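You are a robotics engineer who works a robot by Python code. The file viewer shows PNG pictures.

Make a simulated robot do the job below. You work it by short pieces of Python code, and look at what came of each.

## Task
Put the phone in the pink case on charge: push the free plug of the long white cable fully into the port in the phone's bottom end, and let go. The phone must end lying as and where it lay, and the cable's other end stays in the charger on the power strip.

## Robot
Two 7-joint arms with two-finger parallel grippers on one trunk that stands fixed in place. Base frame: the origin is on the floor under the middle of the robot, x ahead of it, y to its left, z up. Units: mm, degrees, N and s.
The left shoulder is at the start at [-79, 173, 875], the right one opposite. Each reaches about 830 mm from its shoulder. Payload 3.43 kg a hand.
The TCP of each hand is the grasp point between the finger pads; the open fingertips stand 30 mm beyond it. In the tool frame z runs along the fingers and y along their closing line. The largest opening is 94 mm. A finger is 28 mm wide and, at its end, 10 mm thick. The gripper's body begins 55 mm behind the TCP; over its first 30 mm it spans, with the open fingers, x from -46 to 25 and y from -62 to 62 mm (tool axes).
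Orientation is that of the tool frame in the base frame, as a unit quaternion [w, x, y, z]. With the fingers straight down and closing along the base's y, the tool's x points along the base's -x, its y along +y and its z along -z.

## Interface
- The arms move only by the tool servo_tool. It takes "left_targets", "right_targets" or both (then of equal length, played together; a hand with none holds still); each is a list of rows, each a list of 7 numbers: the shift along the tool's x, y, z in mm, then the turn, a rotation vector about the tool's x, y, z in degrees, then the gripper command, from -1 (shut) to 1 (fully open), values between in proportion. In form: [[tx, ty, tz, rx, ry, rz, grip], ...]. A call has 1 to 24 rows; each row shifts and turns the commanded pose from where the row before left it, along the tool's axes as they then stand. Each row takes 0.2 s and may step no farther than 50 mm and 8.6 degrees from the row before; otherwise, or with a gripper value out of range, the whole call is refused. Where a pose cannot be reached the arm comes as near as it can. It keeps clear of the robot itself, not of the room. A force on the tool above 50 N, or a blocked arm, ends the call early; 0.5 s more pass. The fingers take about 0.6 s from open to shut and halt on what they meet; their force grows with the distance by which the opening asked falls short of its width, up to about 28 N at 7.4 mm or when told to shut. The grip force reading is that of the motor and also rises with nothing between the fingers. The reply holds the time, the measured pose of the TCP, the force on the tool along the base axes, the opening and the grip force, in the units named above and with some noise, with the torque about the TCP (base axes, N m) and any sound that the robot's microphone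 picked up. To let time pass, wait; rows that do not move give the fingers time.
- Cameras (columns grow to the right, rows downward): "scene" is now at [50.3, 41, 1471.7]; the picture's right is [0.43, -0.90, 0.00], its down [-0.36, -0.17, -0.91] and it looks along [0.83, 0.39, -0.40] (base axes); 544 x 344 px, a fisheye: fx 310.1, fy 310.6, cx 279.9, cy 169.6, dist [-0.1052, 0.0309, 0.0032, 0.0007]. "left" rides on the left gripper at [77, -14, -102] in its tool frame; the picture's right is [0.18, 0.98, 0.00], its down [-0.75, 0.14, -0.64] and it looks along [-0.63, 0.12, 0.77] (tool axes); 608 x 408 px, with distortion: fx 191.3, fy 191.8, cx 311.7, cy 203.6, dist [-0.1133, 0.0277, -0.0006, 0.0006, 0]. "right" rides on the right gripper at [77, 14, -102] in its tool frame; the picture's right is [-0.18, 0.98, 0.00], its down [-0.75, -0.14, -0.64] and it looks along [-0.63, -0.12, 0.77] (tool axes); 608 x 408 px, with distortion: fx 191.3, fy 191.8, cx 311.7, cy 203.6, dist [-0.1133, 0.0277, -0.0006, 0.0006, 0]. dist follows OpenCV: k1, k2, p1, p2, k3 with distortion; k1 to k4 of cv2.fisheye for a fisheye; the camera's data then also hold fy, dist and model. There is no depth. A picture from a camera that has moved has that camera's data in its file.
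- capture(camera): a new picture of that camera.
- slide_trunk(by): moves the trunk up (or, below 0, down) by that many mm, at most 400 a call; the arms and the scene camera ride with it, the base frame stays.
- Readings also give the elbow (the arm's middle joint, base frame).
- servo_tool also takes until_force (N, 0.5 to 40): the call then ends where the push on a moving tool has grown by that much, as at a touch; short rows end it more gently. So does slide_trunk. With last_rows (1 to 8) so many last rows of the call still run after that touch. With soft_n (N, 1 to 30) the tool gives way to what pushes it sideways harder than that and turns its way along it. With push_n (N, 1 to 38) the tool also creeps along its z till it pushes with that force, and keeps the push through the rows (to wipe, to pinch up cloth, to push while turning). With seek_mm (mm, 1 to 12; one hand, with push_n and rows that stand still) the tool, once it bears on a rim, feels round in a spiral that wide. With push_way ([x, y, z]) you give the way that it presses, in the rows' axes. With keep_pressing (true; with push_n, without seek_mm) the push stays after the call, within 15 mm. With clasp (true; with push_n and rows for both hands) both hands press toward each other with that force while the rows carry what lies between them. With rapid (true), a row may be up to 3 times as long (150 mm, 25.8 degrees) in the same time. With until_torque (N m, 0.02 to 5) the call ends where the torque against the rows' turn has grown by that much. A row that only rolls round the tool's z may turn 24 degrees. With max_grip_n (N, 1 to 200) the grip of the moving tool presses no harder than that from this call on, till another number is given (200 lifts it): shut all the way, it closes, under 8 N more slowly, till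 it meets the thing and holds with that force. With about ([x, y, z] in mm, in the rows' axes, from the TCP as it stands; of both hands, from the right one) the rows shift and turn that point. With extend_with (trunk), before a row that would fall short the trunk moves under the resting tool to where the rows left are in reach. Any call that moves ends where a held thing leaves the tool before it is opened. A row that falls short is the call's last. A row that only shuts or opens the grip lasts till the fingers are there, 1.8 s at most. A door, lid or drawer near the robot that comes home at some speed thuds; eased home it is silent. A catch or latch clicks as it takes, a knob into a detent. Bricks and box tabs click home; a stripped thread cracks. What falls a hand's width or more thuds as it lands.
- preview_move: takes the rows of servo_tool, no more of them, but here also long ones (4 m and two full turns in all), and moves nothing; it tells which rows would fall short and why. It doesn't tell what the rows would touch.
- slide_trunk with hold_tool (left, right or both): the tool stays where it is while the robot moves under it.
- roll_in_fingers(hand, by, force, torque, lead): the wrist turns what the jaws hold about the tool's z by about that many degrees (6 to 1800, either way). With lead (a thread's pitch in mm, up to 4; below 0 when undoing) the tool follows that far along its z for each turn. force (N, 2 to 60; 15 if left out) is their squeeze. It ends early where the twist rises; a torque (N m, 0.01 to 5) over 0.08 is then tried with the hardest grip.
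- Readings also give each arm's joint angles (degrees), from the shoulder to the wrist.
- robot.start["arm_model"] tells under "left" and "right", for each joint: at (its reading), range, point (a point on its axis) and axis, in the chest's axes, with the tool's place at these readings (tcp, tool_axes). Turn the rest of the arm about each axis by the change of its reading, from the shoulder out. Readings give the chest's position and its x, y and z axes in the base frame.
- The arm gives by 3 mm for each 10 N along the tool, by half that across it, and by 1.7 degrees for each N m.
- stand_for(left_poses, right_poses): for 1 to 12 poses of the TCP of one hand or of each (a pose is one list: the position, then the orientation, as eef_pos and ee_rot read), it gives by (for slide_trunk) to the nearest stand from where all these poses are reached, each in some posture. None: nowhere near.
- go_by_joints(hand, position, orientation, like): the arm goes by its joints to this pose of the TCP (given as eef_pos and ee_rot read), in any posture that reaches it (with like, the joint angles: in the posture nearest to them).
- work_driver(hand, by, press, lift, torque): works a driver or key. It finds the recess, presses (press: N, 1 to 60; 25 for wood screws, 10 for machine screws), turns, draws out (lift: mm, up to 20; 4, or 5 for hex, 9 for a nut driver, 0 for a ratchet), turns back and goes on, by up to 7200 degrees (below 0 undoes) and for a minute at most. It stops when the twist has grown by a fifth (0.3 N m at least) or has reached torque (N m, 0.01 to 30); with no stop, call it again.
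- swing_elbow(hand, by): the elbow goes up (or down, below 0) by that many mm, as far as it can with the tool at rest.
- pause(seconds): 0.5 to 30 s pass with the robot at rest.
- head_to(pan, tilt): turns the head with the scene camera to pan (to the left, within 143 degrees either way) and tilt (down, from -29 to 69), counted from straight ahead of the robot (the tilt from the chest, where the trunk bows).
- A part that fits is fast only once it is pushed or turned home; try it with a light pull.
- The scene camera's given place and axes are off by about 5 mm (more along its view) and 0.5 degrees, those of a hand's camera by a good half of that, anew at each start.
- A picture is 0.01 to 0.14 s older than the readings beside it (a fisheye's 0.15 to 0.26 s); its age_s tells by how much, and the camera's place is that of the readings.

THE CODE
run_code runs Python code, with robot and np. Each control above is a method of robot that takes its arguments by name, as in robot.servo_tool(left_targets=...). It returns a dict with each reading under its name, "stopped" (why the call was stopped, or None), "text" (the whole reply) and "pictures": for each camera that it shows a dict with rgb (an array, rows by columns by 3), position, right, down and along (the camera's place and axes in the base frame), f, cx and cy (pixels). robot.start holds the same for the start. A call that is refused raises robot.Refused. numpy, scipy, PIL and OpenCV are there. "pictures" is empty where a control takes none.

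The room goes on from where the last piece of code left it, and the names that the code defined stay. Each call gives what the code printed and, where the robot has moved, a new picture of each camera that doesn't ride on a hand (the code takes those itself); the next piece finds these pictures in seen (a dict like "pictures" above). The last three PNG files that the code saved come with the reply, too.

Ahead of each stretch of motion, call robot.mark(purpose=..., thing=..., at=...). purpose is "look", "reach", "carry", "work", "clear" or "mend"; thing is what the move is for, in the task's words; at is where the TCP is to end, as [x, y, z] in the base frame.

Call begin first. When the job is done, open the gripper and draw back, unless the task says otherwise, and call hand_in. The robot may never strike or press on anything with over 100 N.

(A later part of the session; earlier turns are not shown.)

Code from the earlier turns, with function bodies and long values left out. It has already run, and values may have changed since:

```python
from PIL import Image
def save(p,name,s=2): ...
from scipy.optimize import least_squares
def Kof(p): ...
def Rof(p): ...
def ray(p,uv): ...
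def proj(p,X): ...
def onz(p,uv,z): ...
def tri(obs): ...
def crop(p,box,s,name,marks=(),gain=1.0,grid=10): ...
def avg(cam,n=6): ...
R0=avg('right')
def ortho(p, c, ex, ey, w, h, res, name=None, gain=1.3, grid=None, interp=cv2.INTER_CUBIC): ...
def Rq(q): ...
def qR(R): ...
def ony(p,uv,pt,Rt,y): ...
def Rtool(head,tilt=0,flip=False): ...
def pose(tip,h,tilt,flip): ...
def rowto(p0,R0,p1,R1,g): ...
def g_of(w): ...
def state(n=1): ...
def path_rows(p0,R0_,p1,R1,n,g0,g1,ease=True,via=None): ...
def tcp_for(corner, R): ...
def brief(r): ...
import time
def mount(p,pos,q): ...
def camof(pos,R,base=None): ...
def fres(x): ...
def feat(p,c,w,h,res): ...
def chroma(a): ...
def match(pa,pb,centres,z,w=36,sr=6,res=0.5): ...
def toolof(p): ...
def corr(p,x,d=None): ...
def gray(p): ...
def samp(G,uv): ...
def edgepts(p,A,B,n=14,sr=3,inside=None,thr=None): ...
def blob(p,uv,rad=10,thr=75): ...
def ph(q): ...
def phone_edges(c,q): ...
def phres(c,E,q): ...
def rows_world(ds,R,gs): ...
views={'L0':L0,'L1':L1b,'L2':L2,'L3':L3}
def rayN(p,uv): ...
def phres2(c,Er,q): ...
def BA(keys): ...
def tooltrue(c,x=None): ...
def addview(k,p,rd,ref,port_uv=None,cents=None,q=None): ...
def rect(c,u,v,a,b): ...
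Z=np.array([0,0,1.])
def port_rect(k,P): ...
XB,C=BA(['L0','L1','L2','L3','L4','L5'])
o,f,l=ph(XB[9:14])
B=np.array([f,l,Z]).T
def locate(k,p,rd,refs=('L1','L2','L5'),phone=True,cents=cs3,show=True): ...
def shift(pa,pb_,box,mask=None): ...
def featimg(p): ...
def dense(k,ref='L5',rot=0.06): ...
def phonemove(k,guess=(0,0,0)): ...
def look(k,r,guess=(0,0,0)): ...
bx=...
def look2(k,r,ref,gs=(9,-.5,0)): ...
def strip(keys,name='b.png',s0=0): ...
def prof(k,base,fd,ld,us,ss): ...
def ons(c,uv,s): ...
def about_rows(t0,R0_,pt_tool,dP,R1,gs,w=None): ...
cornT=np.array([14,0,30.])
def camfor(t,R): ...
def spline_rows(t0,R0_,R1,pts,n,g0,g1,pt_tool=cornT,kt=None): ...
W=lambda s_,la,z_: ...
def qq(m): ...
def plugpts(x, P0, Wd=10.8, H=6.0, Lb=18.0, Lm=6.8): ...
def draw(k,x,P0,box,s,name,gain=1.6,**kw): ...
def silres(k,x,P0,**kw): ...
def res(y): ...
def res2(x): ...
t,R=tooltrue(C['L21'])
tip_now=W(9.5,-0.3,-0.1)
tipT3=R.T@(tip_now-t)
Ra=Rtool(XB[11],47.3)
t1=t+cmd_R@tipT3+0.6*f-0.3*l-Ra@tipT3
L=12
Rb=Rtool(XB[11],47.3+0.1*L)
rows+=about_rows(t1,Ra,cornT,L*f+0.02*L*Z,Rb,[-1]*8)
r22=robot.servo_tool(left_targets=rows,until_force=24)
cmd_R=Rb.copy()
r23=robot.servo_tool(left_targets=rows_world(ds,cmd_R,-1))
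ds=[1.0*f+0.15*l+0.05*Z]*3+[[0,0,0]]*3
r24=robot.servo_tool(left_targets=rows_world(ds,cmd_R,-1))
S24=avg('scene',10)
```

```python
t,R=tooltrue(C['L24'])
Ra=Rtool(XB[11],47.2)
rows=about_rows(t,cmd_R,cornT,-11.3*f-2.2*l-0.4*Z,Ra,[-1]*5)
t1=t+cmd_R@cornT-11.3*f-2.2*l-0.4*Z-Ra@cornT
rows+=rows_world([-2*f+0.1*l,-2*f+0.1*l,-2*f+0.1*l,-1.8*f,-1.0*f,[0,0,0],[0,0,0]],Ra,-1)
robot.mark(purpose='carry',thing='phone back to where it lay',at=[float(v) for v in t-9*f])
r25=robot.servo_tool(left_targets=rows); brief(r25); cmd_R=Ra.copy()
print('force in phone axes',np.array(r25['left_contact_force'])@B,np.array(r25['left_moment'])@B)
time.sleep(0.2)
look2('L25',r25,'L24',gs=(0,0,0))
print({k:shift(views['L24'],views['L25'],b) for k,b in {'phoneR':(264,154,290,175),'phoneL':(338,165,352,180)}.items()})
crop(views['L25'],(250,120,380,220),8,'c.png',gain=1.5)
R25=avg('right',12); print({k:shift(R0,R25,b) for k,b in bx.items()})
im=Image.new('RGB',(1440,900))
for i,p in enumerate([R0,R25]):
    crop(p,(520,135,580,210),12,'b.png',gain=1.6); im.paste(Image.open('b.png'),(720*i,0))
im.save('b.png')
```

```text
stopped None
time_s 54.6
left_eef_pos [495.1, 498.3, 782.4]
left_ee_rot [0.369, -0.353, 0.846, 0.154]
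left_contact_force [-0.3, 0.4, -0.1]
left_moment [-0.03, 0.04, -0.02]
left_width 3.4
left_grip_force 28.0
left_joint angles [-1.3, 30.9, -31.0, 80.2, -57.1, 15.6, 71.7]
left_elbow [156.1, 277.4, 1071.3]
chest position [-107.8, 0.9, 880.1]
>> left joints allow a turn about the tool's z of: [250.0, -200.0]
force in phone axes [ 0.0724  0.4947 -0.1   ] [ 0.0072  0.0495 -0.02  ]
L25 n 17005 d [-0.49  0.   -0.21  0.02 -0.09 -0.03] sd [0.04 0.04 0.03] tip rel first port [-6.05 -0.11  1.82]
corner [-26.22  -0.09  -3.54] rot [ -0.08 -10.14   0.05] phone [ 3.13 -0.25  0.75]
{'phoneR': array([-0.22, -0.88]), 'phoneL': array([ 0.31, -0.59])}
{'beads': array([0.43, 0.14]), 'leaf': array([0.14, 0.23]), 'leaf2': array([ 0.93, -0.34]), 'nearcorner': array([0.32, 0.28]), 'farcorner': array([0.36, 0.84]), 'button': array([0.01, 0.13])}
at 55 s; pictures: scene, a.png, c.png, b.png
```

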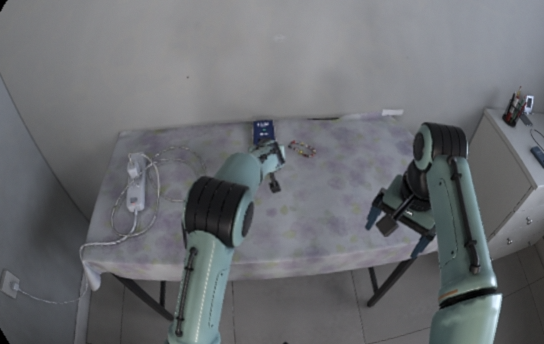

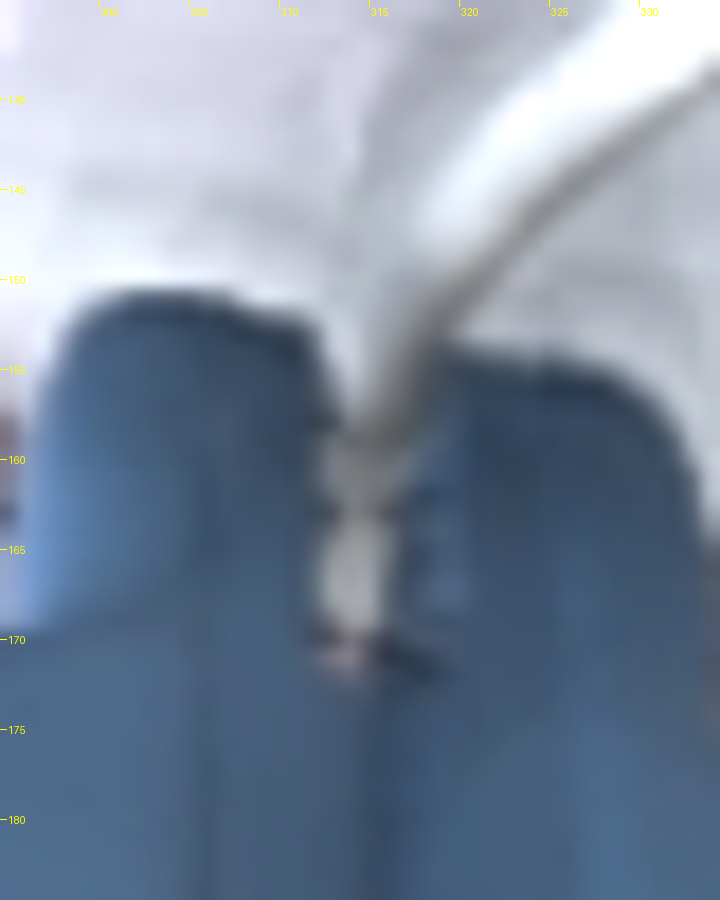

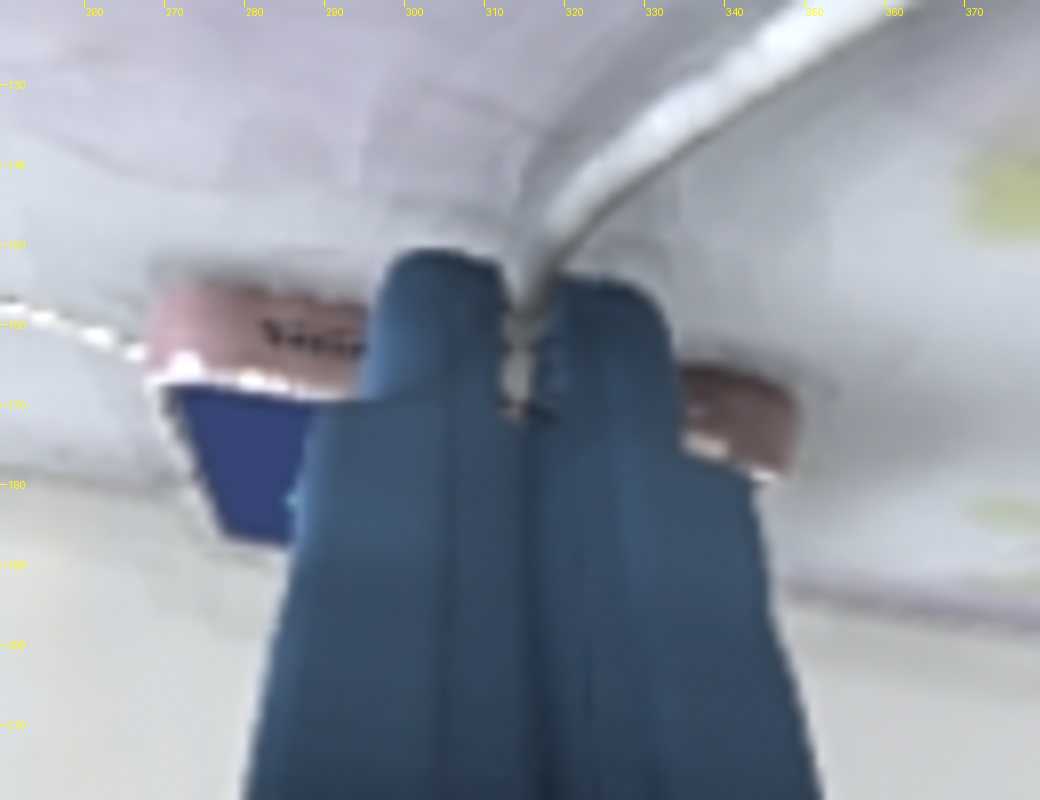

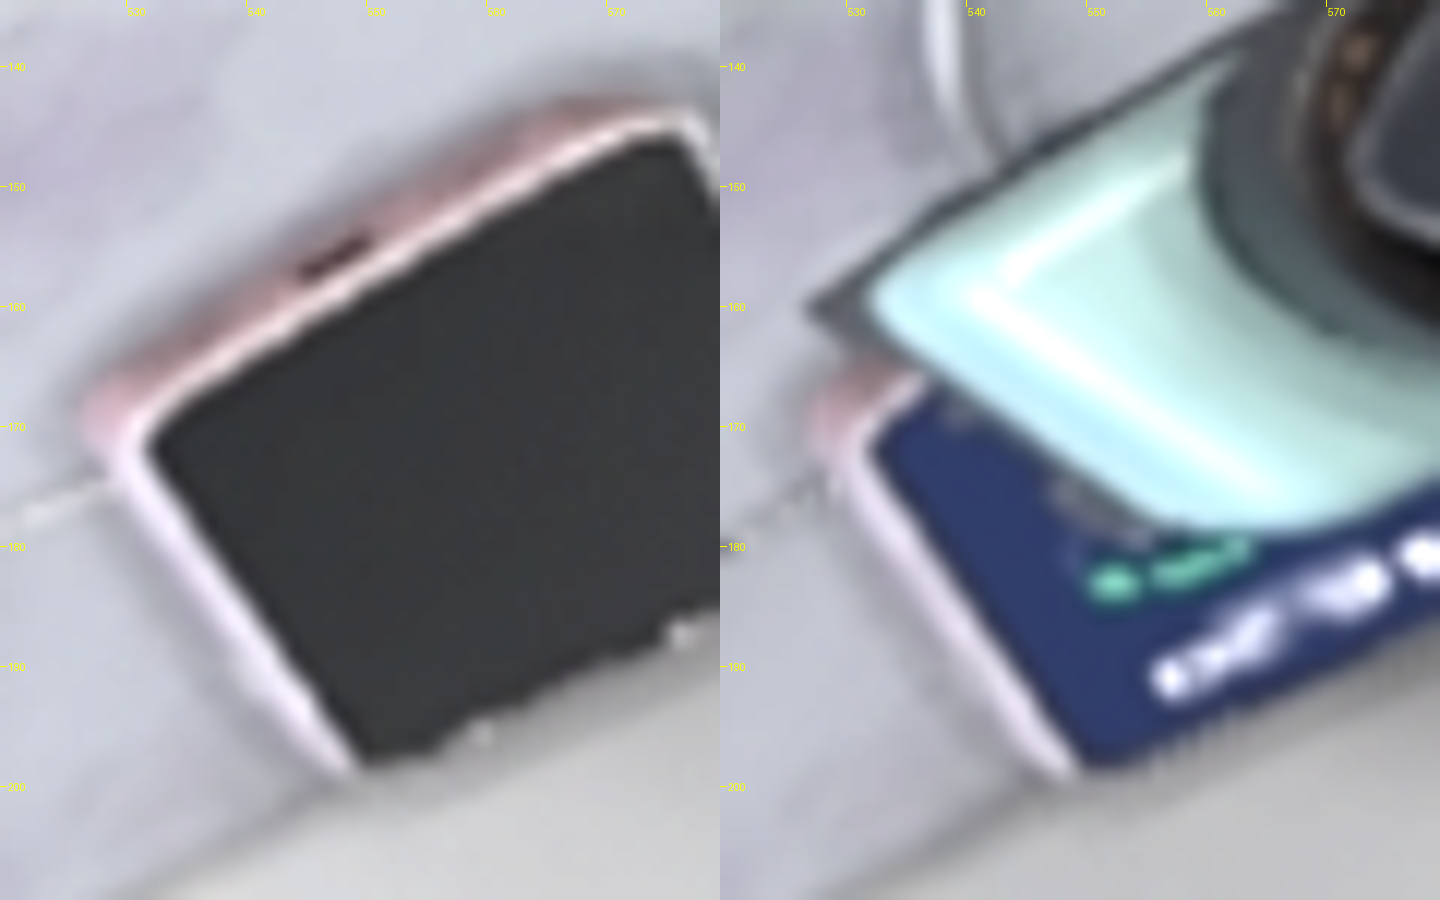

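```python
t,R=tooltrue(C['L25'])
rows=rows_world([[0,0,0],-0.4*f,-0.8*f+0.5*Z],cmd_R,[g_of(4),g_of(11),g_of(19)])
t1=t-1.2*f+0.5*Z
R37=Rtool(XB[11],37)
rr,pe=spline_rows(t1,cmd_R,R37,[W(-29,0,14),W(-22,6,70)],7,g_of(24),g_of(60))
rows+=rr
robot.mark(purpose='clear',thing='plug in the phone',at=[float(v) for v in pe])
r26=robot.servo_tool(left_targets=rows); brief(r26); cmd_R=R37.copy()
time.sleep(0.3)
p=avg('left',20); views['L26']=p; c=corr(p,XB); save(p,'a.png')
uv=proj(c,W(-5,0,0))[0]; x_,y_=int(uv[0]),int(uv[1]); print(uv)
crop(p,(x_-45,max(0,y_-35),x_+45,y_+35),12,'b.png',gain=1.4)
Ek=phone_edges(c,XB[9:14]); m=least_squares(lambda m:phres(c,Ek,qq(m)),[0,0,0]).x; print('phone moved',m)
ortho(c,W(0,0,2.9),-l,f,90,70,0.08,'c.png',grid=2,gain=1.4)
```

```text
[-28.3  -0.1   1.2] [-28.9  -0.    8.1] [-28.9   0.1  17.8] [-28.1   1.   30.2] [-26.3   2.6  44.3] [-24.1   4.4  58.4] [-22.   6.  70.] 
stopped None
time_s 57.4
left_eef_pos [499.0, 507.7, 859.2]
left_ee_rot [0.291, -0.365, 0.876, 0.121]
left_contact_force [-0.7, -0.3, -0.2]
left_moment [-0.01, -0.03, -0.01]
left_width 59.5
left_grip_force 0.0
left_joint angles [13.9, 27.3, -7.4, 61.3, -33.4, 41.8, 37.1]
left_elbow [137.9, 311.2, 1074.1]
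chest position [-107.8, 0.8, 880.1]
>> left joints allow a turn about the tool's z of: [220.0, -180.0]
[314.7218  91.8581]
phone moved [ 1.3269  1.0564 -0.2735]
at 57 s; pictures: scene, a.png, b.png, c.png
```

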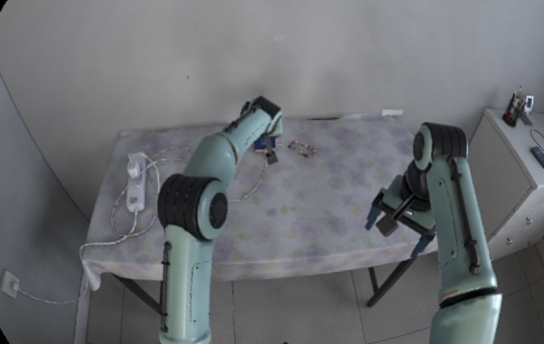

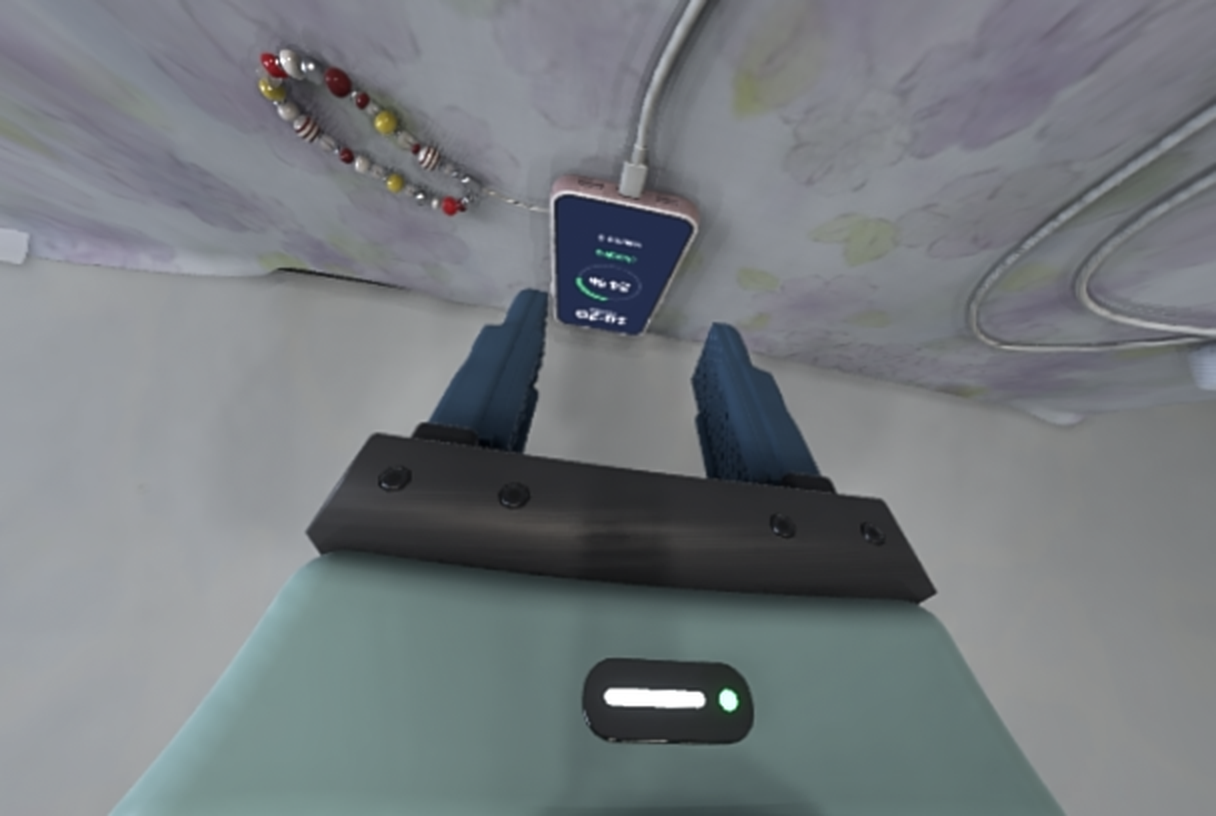

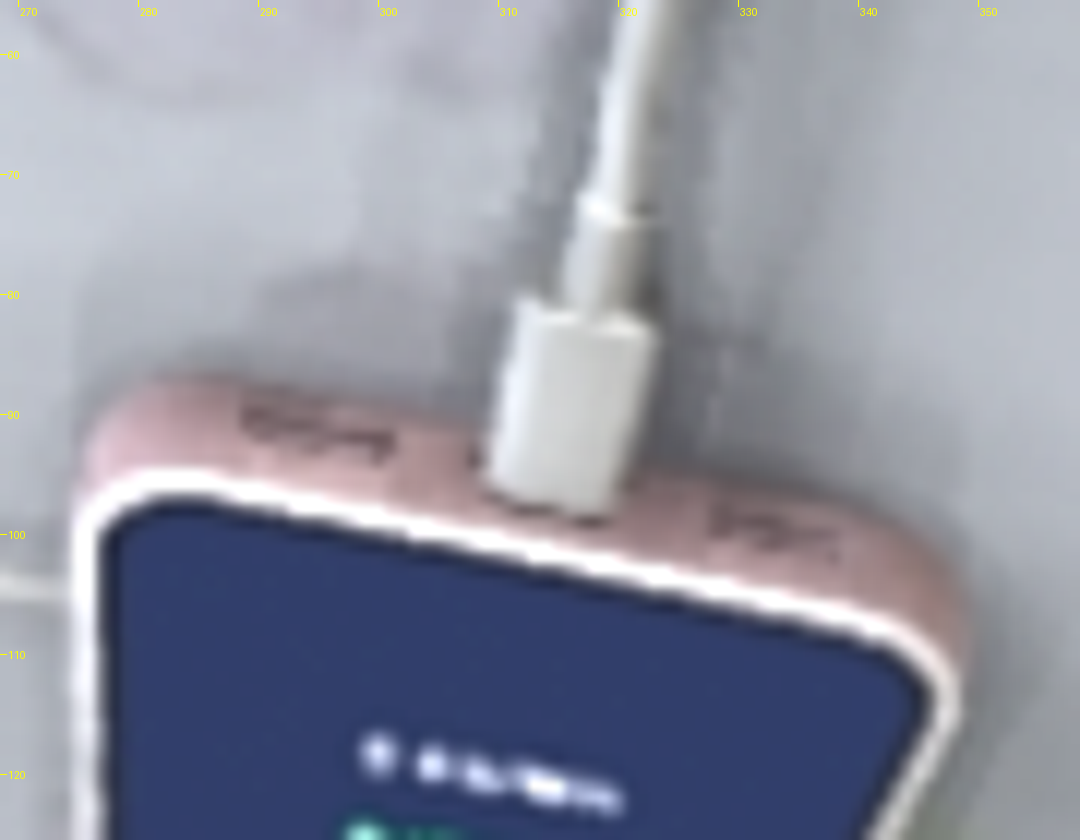

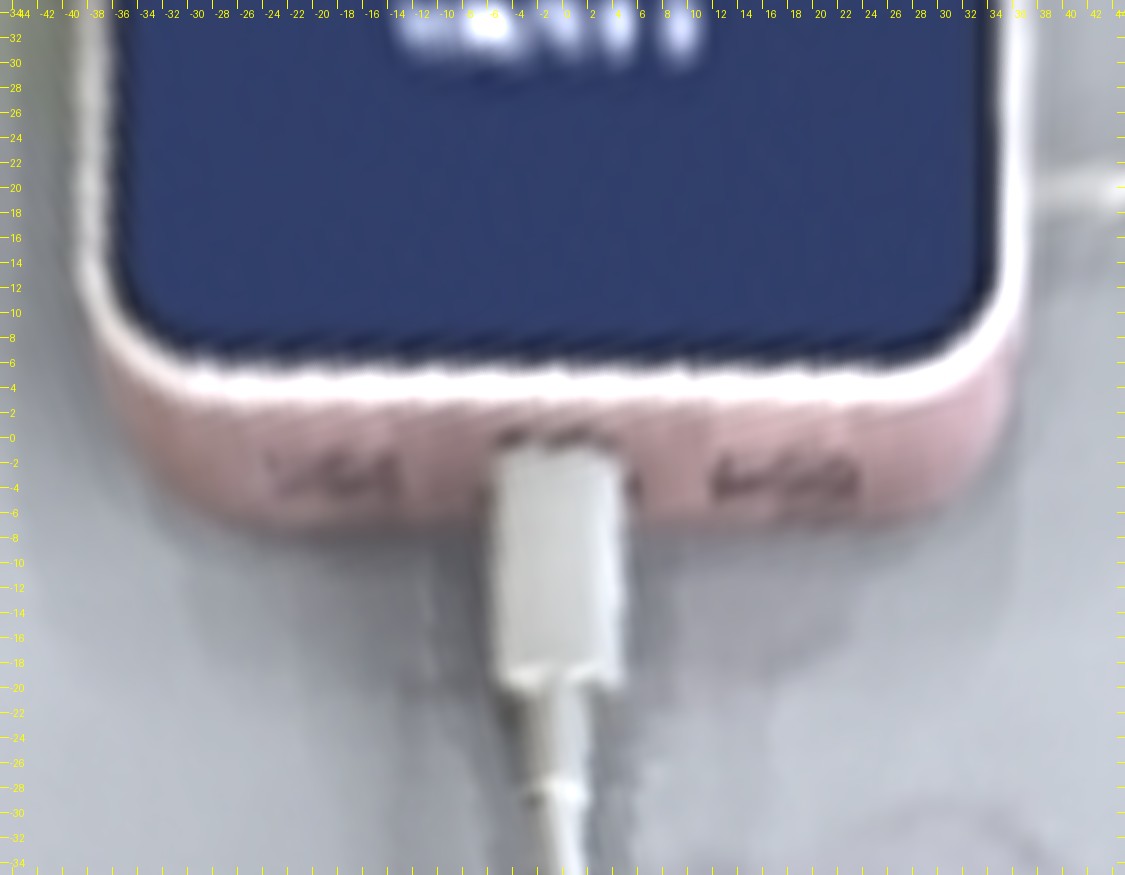

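```python
t,R=tooltrue(corr(views['L26'],XB))
pe=t-70*f+10*l+80*Z
rows=path_rows(t,cmd_R,pe,cmd_R,6,g_of(60),1)
robot.mark(purpose='clear',thing='phone on charge',at=[float(v) for v in pe])
r27=robot.servo_tool(left_targets=rows); brief(r27)
time.sleep(0.5)
p=avg('left',10); save(p,'a.png')
S=avg('scene',10); crop(S,(70,105,330,275),5,'b.png',gain=1.4,grid=20)
Rr=avg('right',10); print({k:shift(R0,Rr,b) for k,b in bx.items()})
im=Image.new('RGB',(1440,900))
for i,q in enumerate([R0,Rr]):
    crop(q,(488,65,608,215),6,'c.png',gain=1.5); im.paste(Image.open('c.png'),(720*i,0))
im.save('c.png')
```

```text
stopped None
time_s 59.0
left_eef_pos [443.1, 466.4, 938.3]
left_ee_rot [0.295, -0.364, 0.875, 0.121]
left_contact_force [0.4, 0.7, -0.4]
left_moment [0.0, 0.03, 0.0]
left_width 94.0
left_grip_force 0.0
left_joint angles [5.8, 10.7, -8.7, 76.4, -39.5, 46.5, 42.6]
left_elbow [69.3, 294.5, 1136.7]
chest position [-107.9, 0.8, 880.1]
>> left joints allow a turn about the tool's z of: [220.0, -130.0]
{'beads': array([0.31, 0.17]), 'leaf': array([0.04, 0.34]), 'leaf2': array([-0.03,  0.33]), 'nearcorner': array([0.04, 0.11]), 'farcorner': array([0.23, 0.65]), 'button': array([-0.08,  0.02])}
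at 59 s; pictures: scene, a.png, b.png, c.png
```

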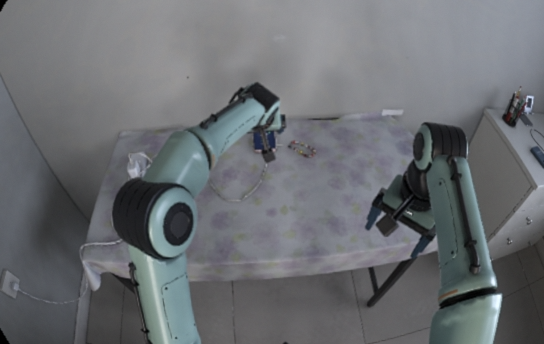

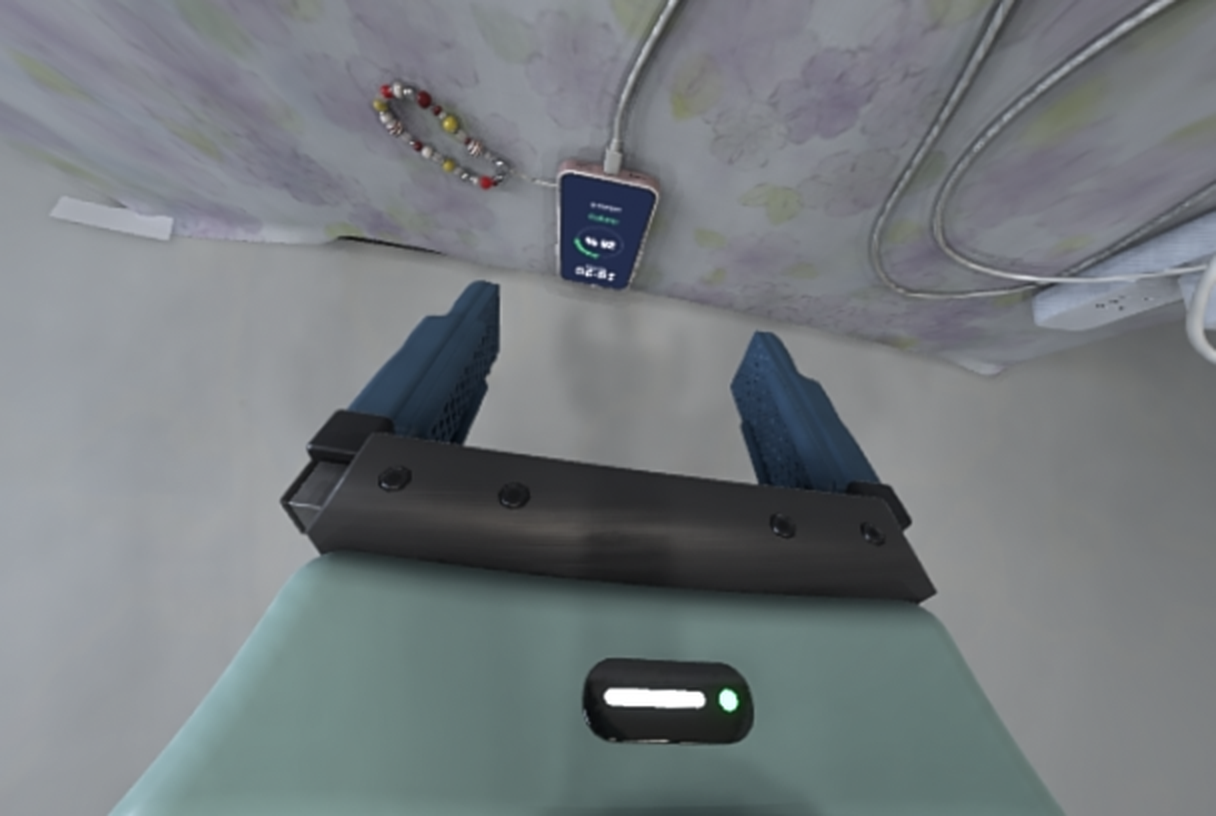

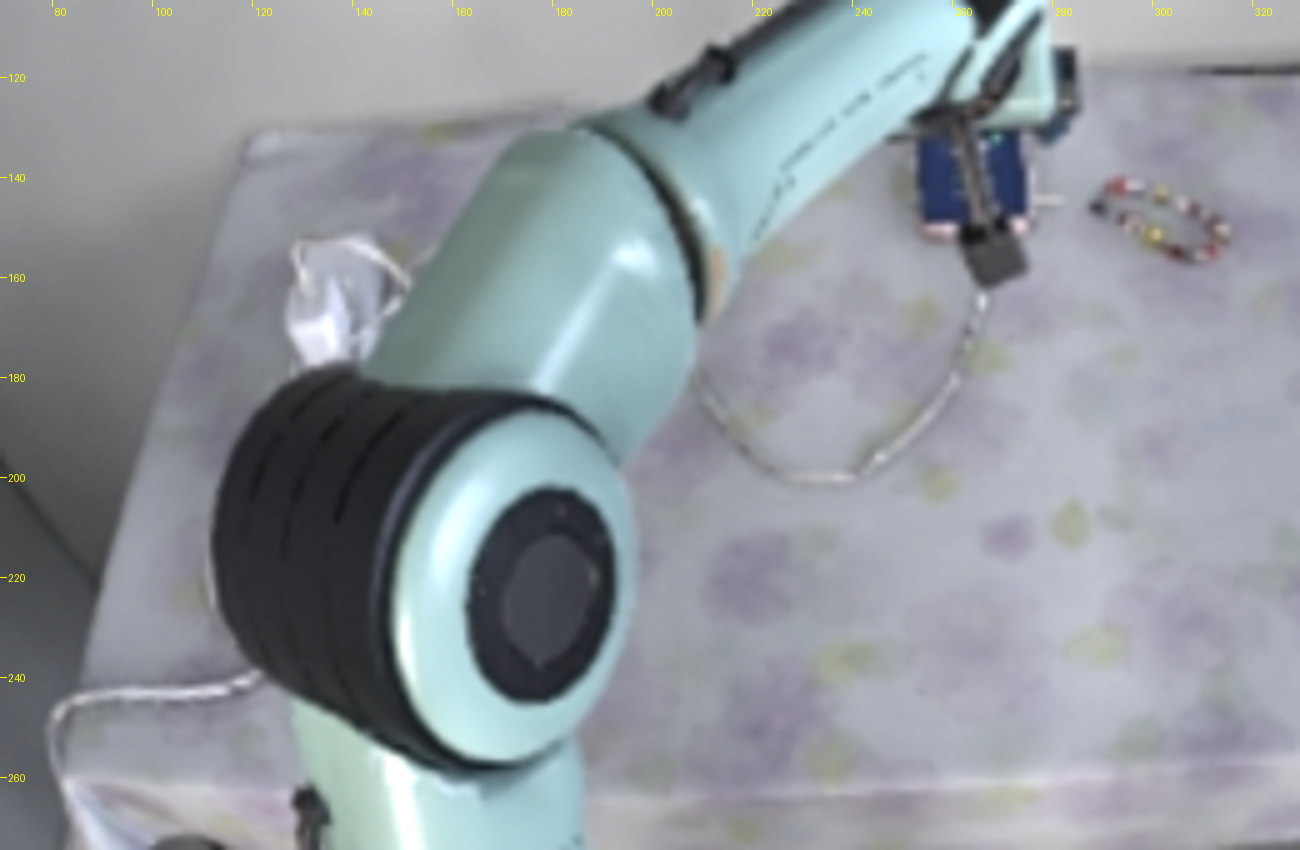

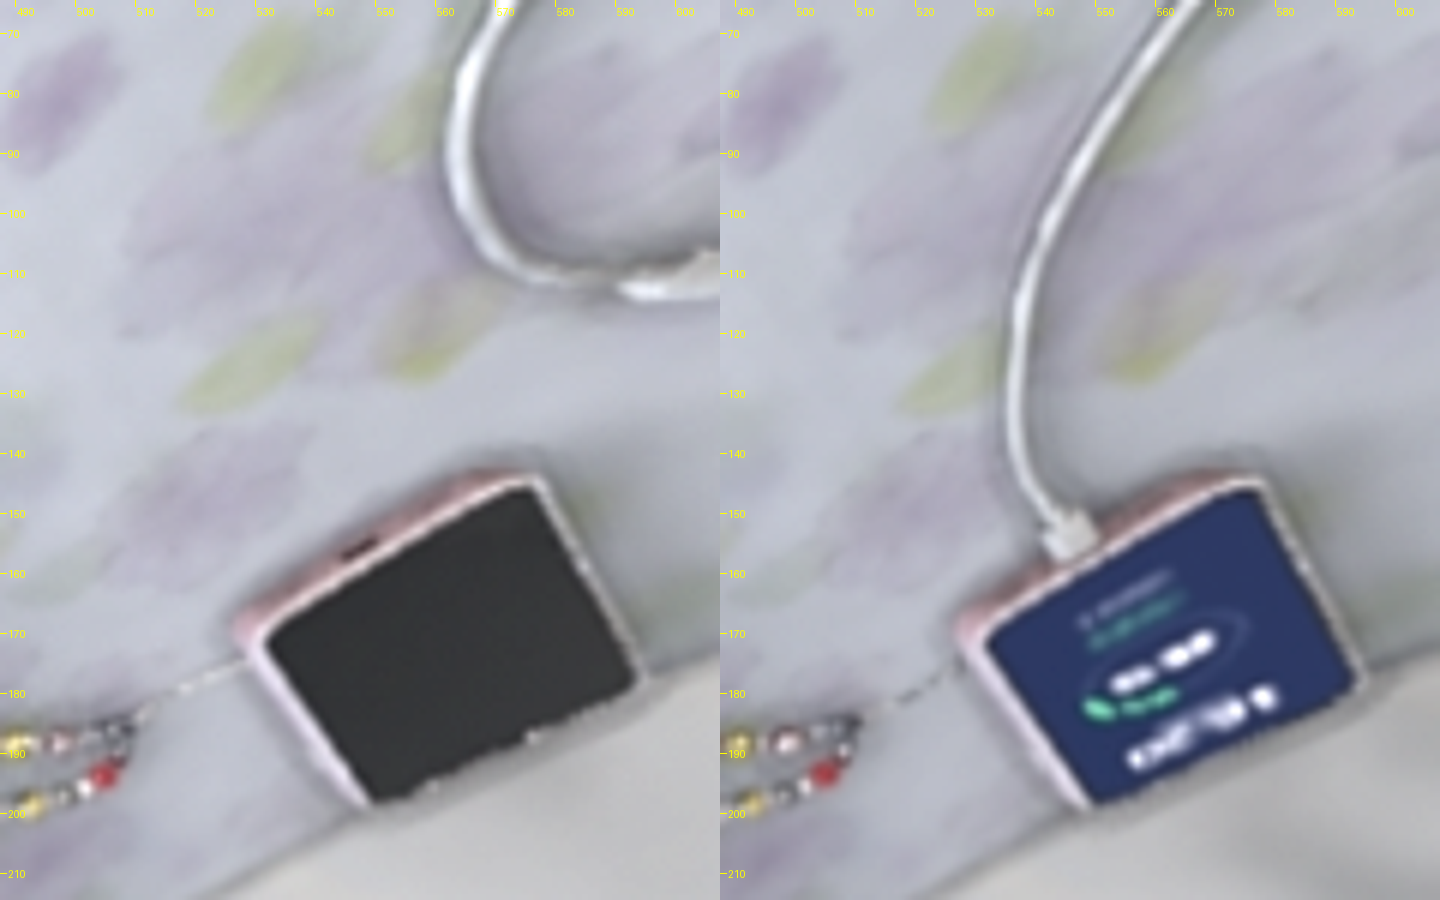

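Request:
hand_in()

```text
Handed in.
```

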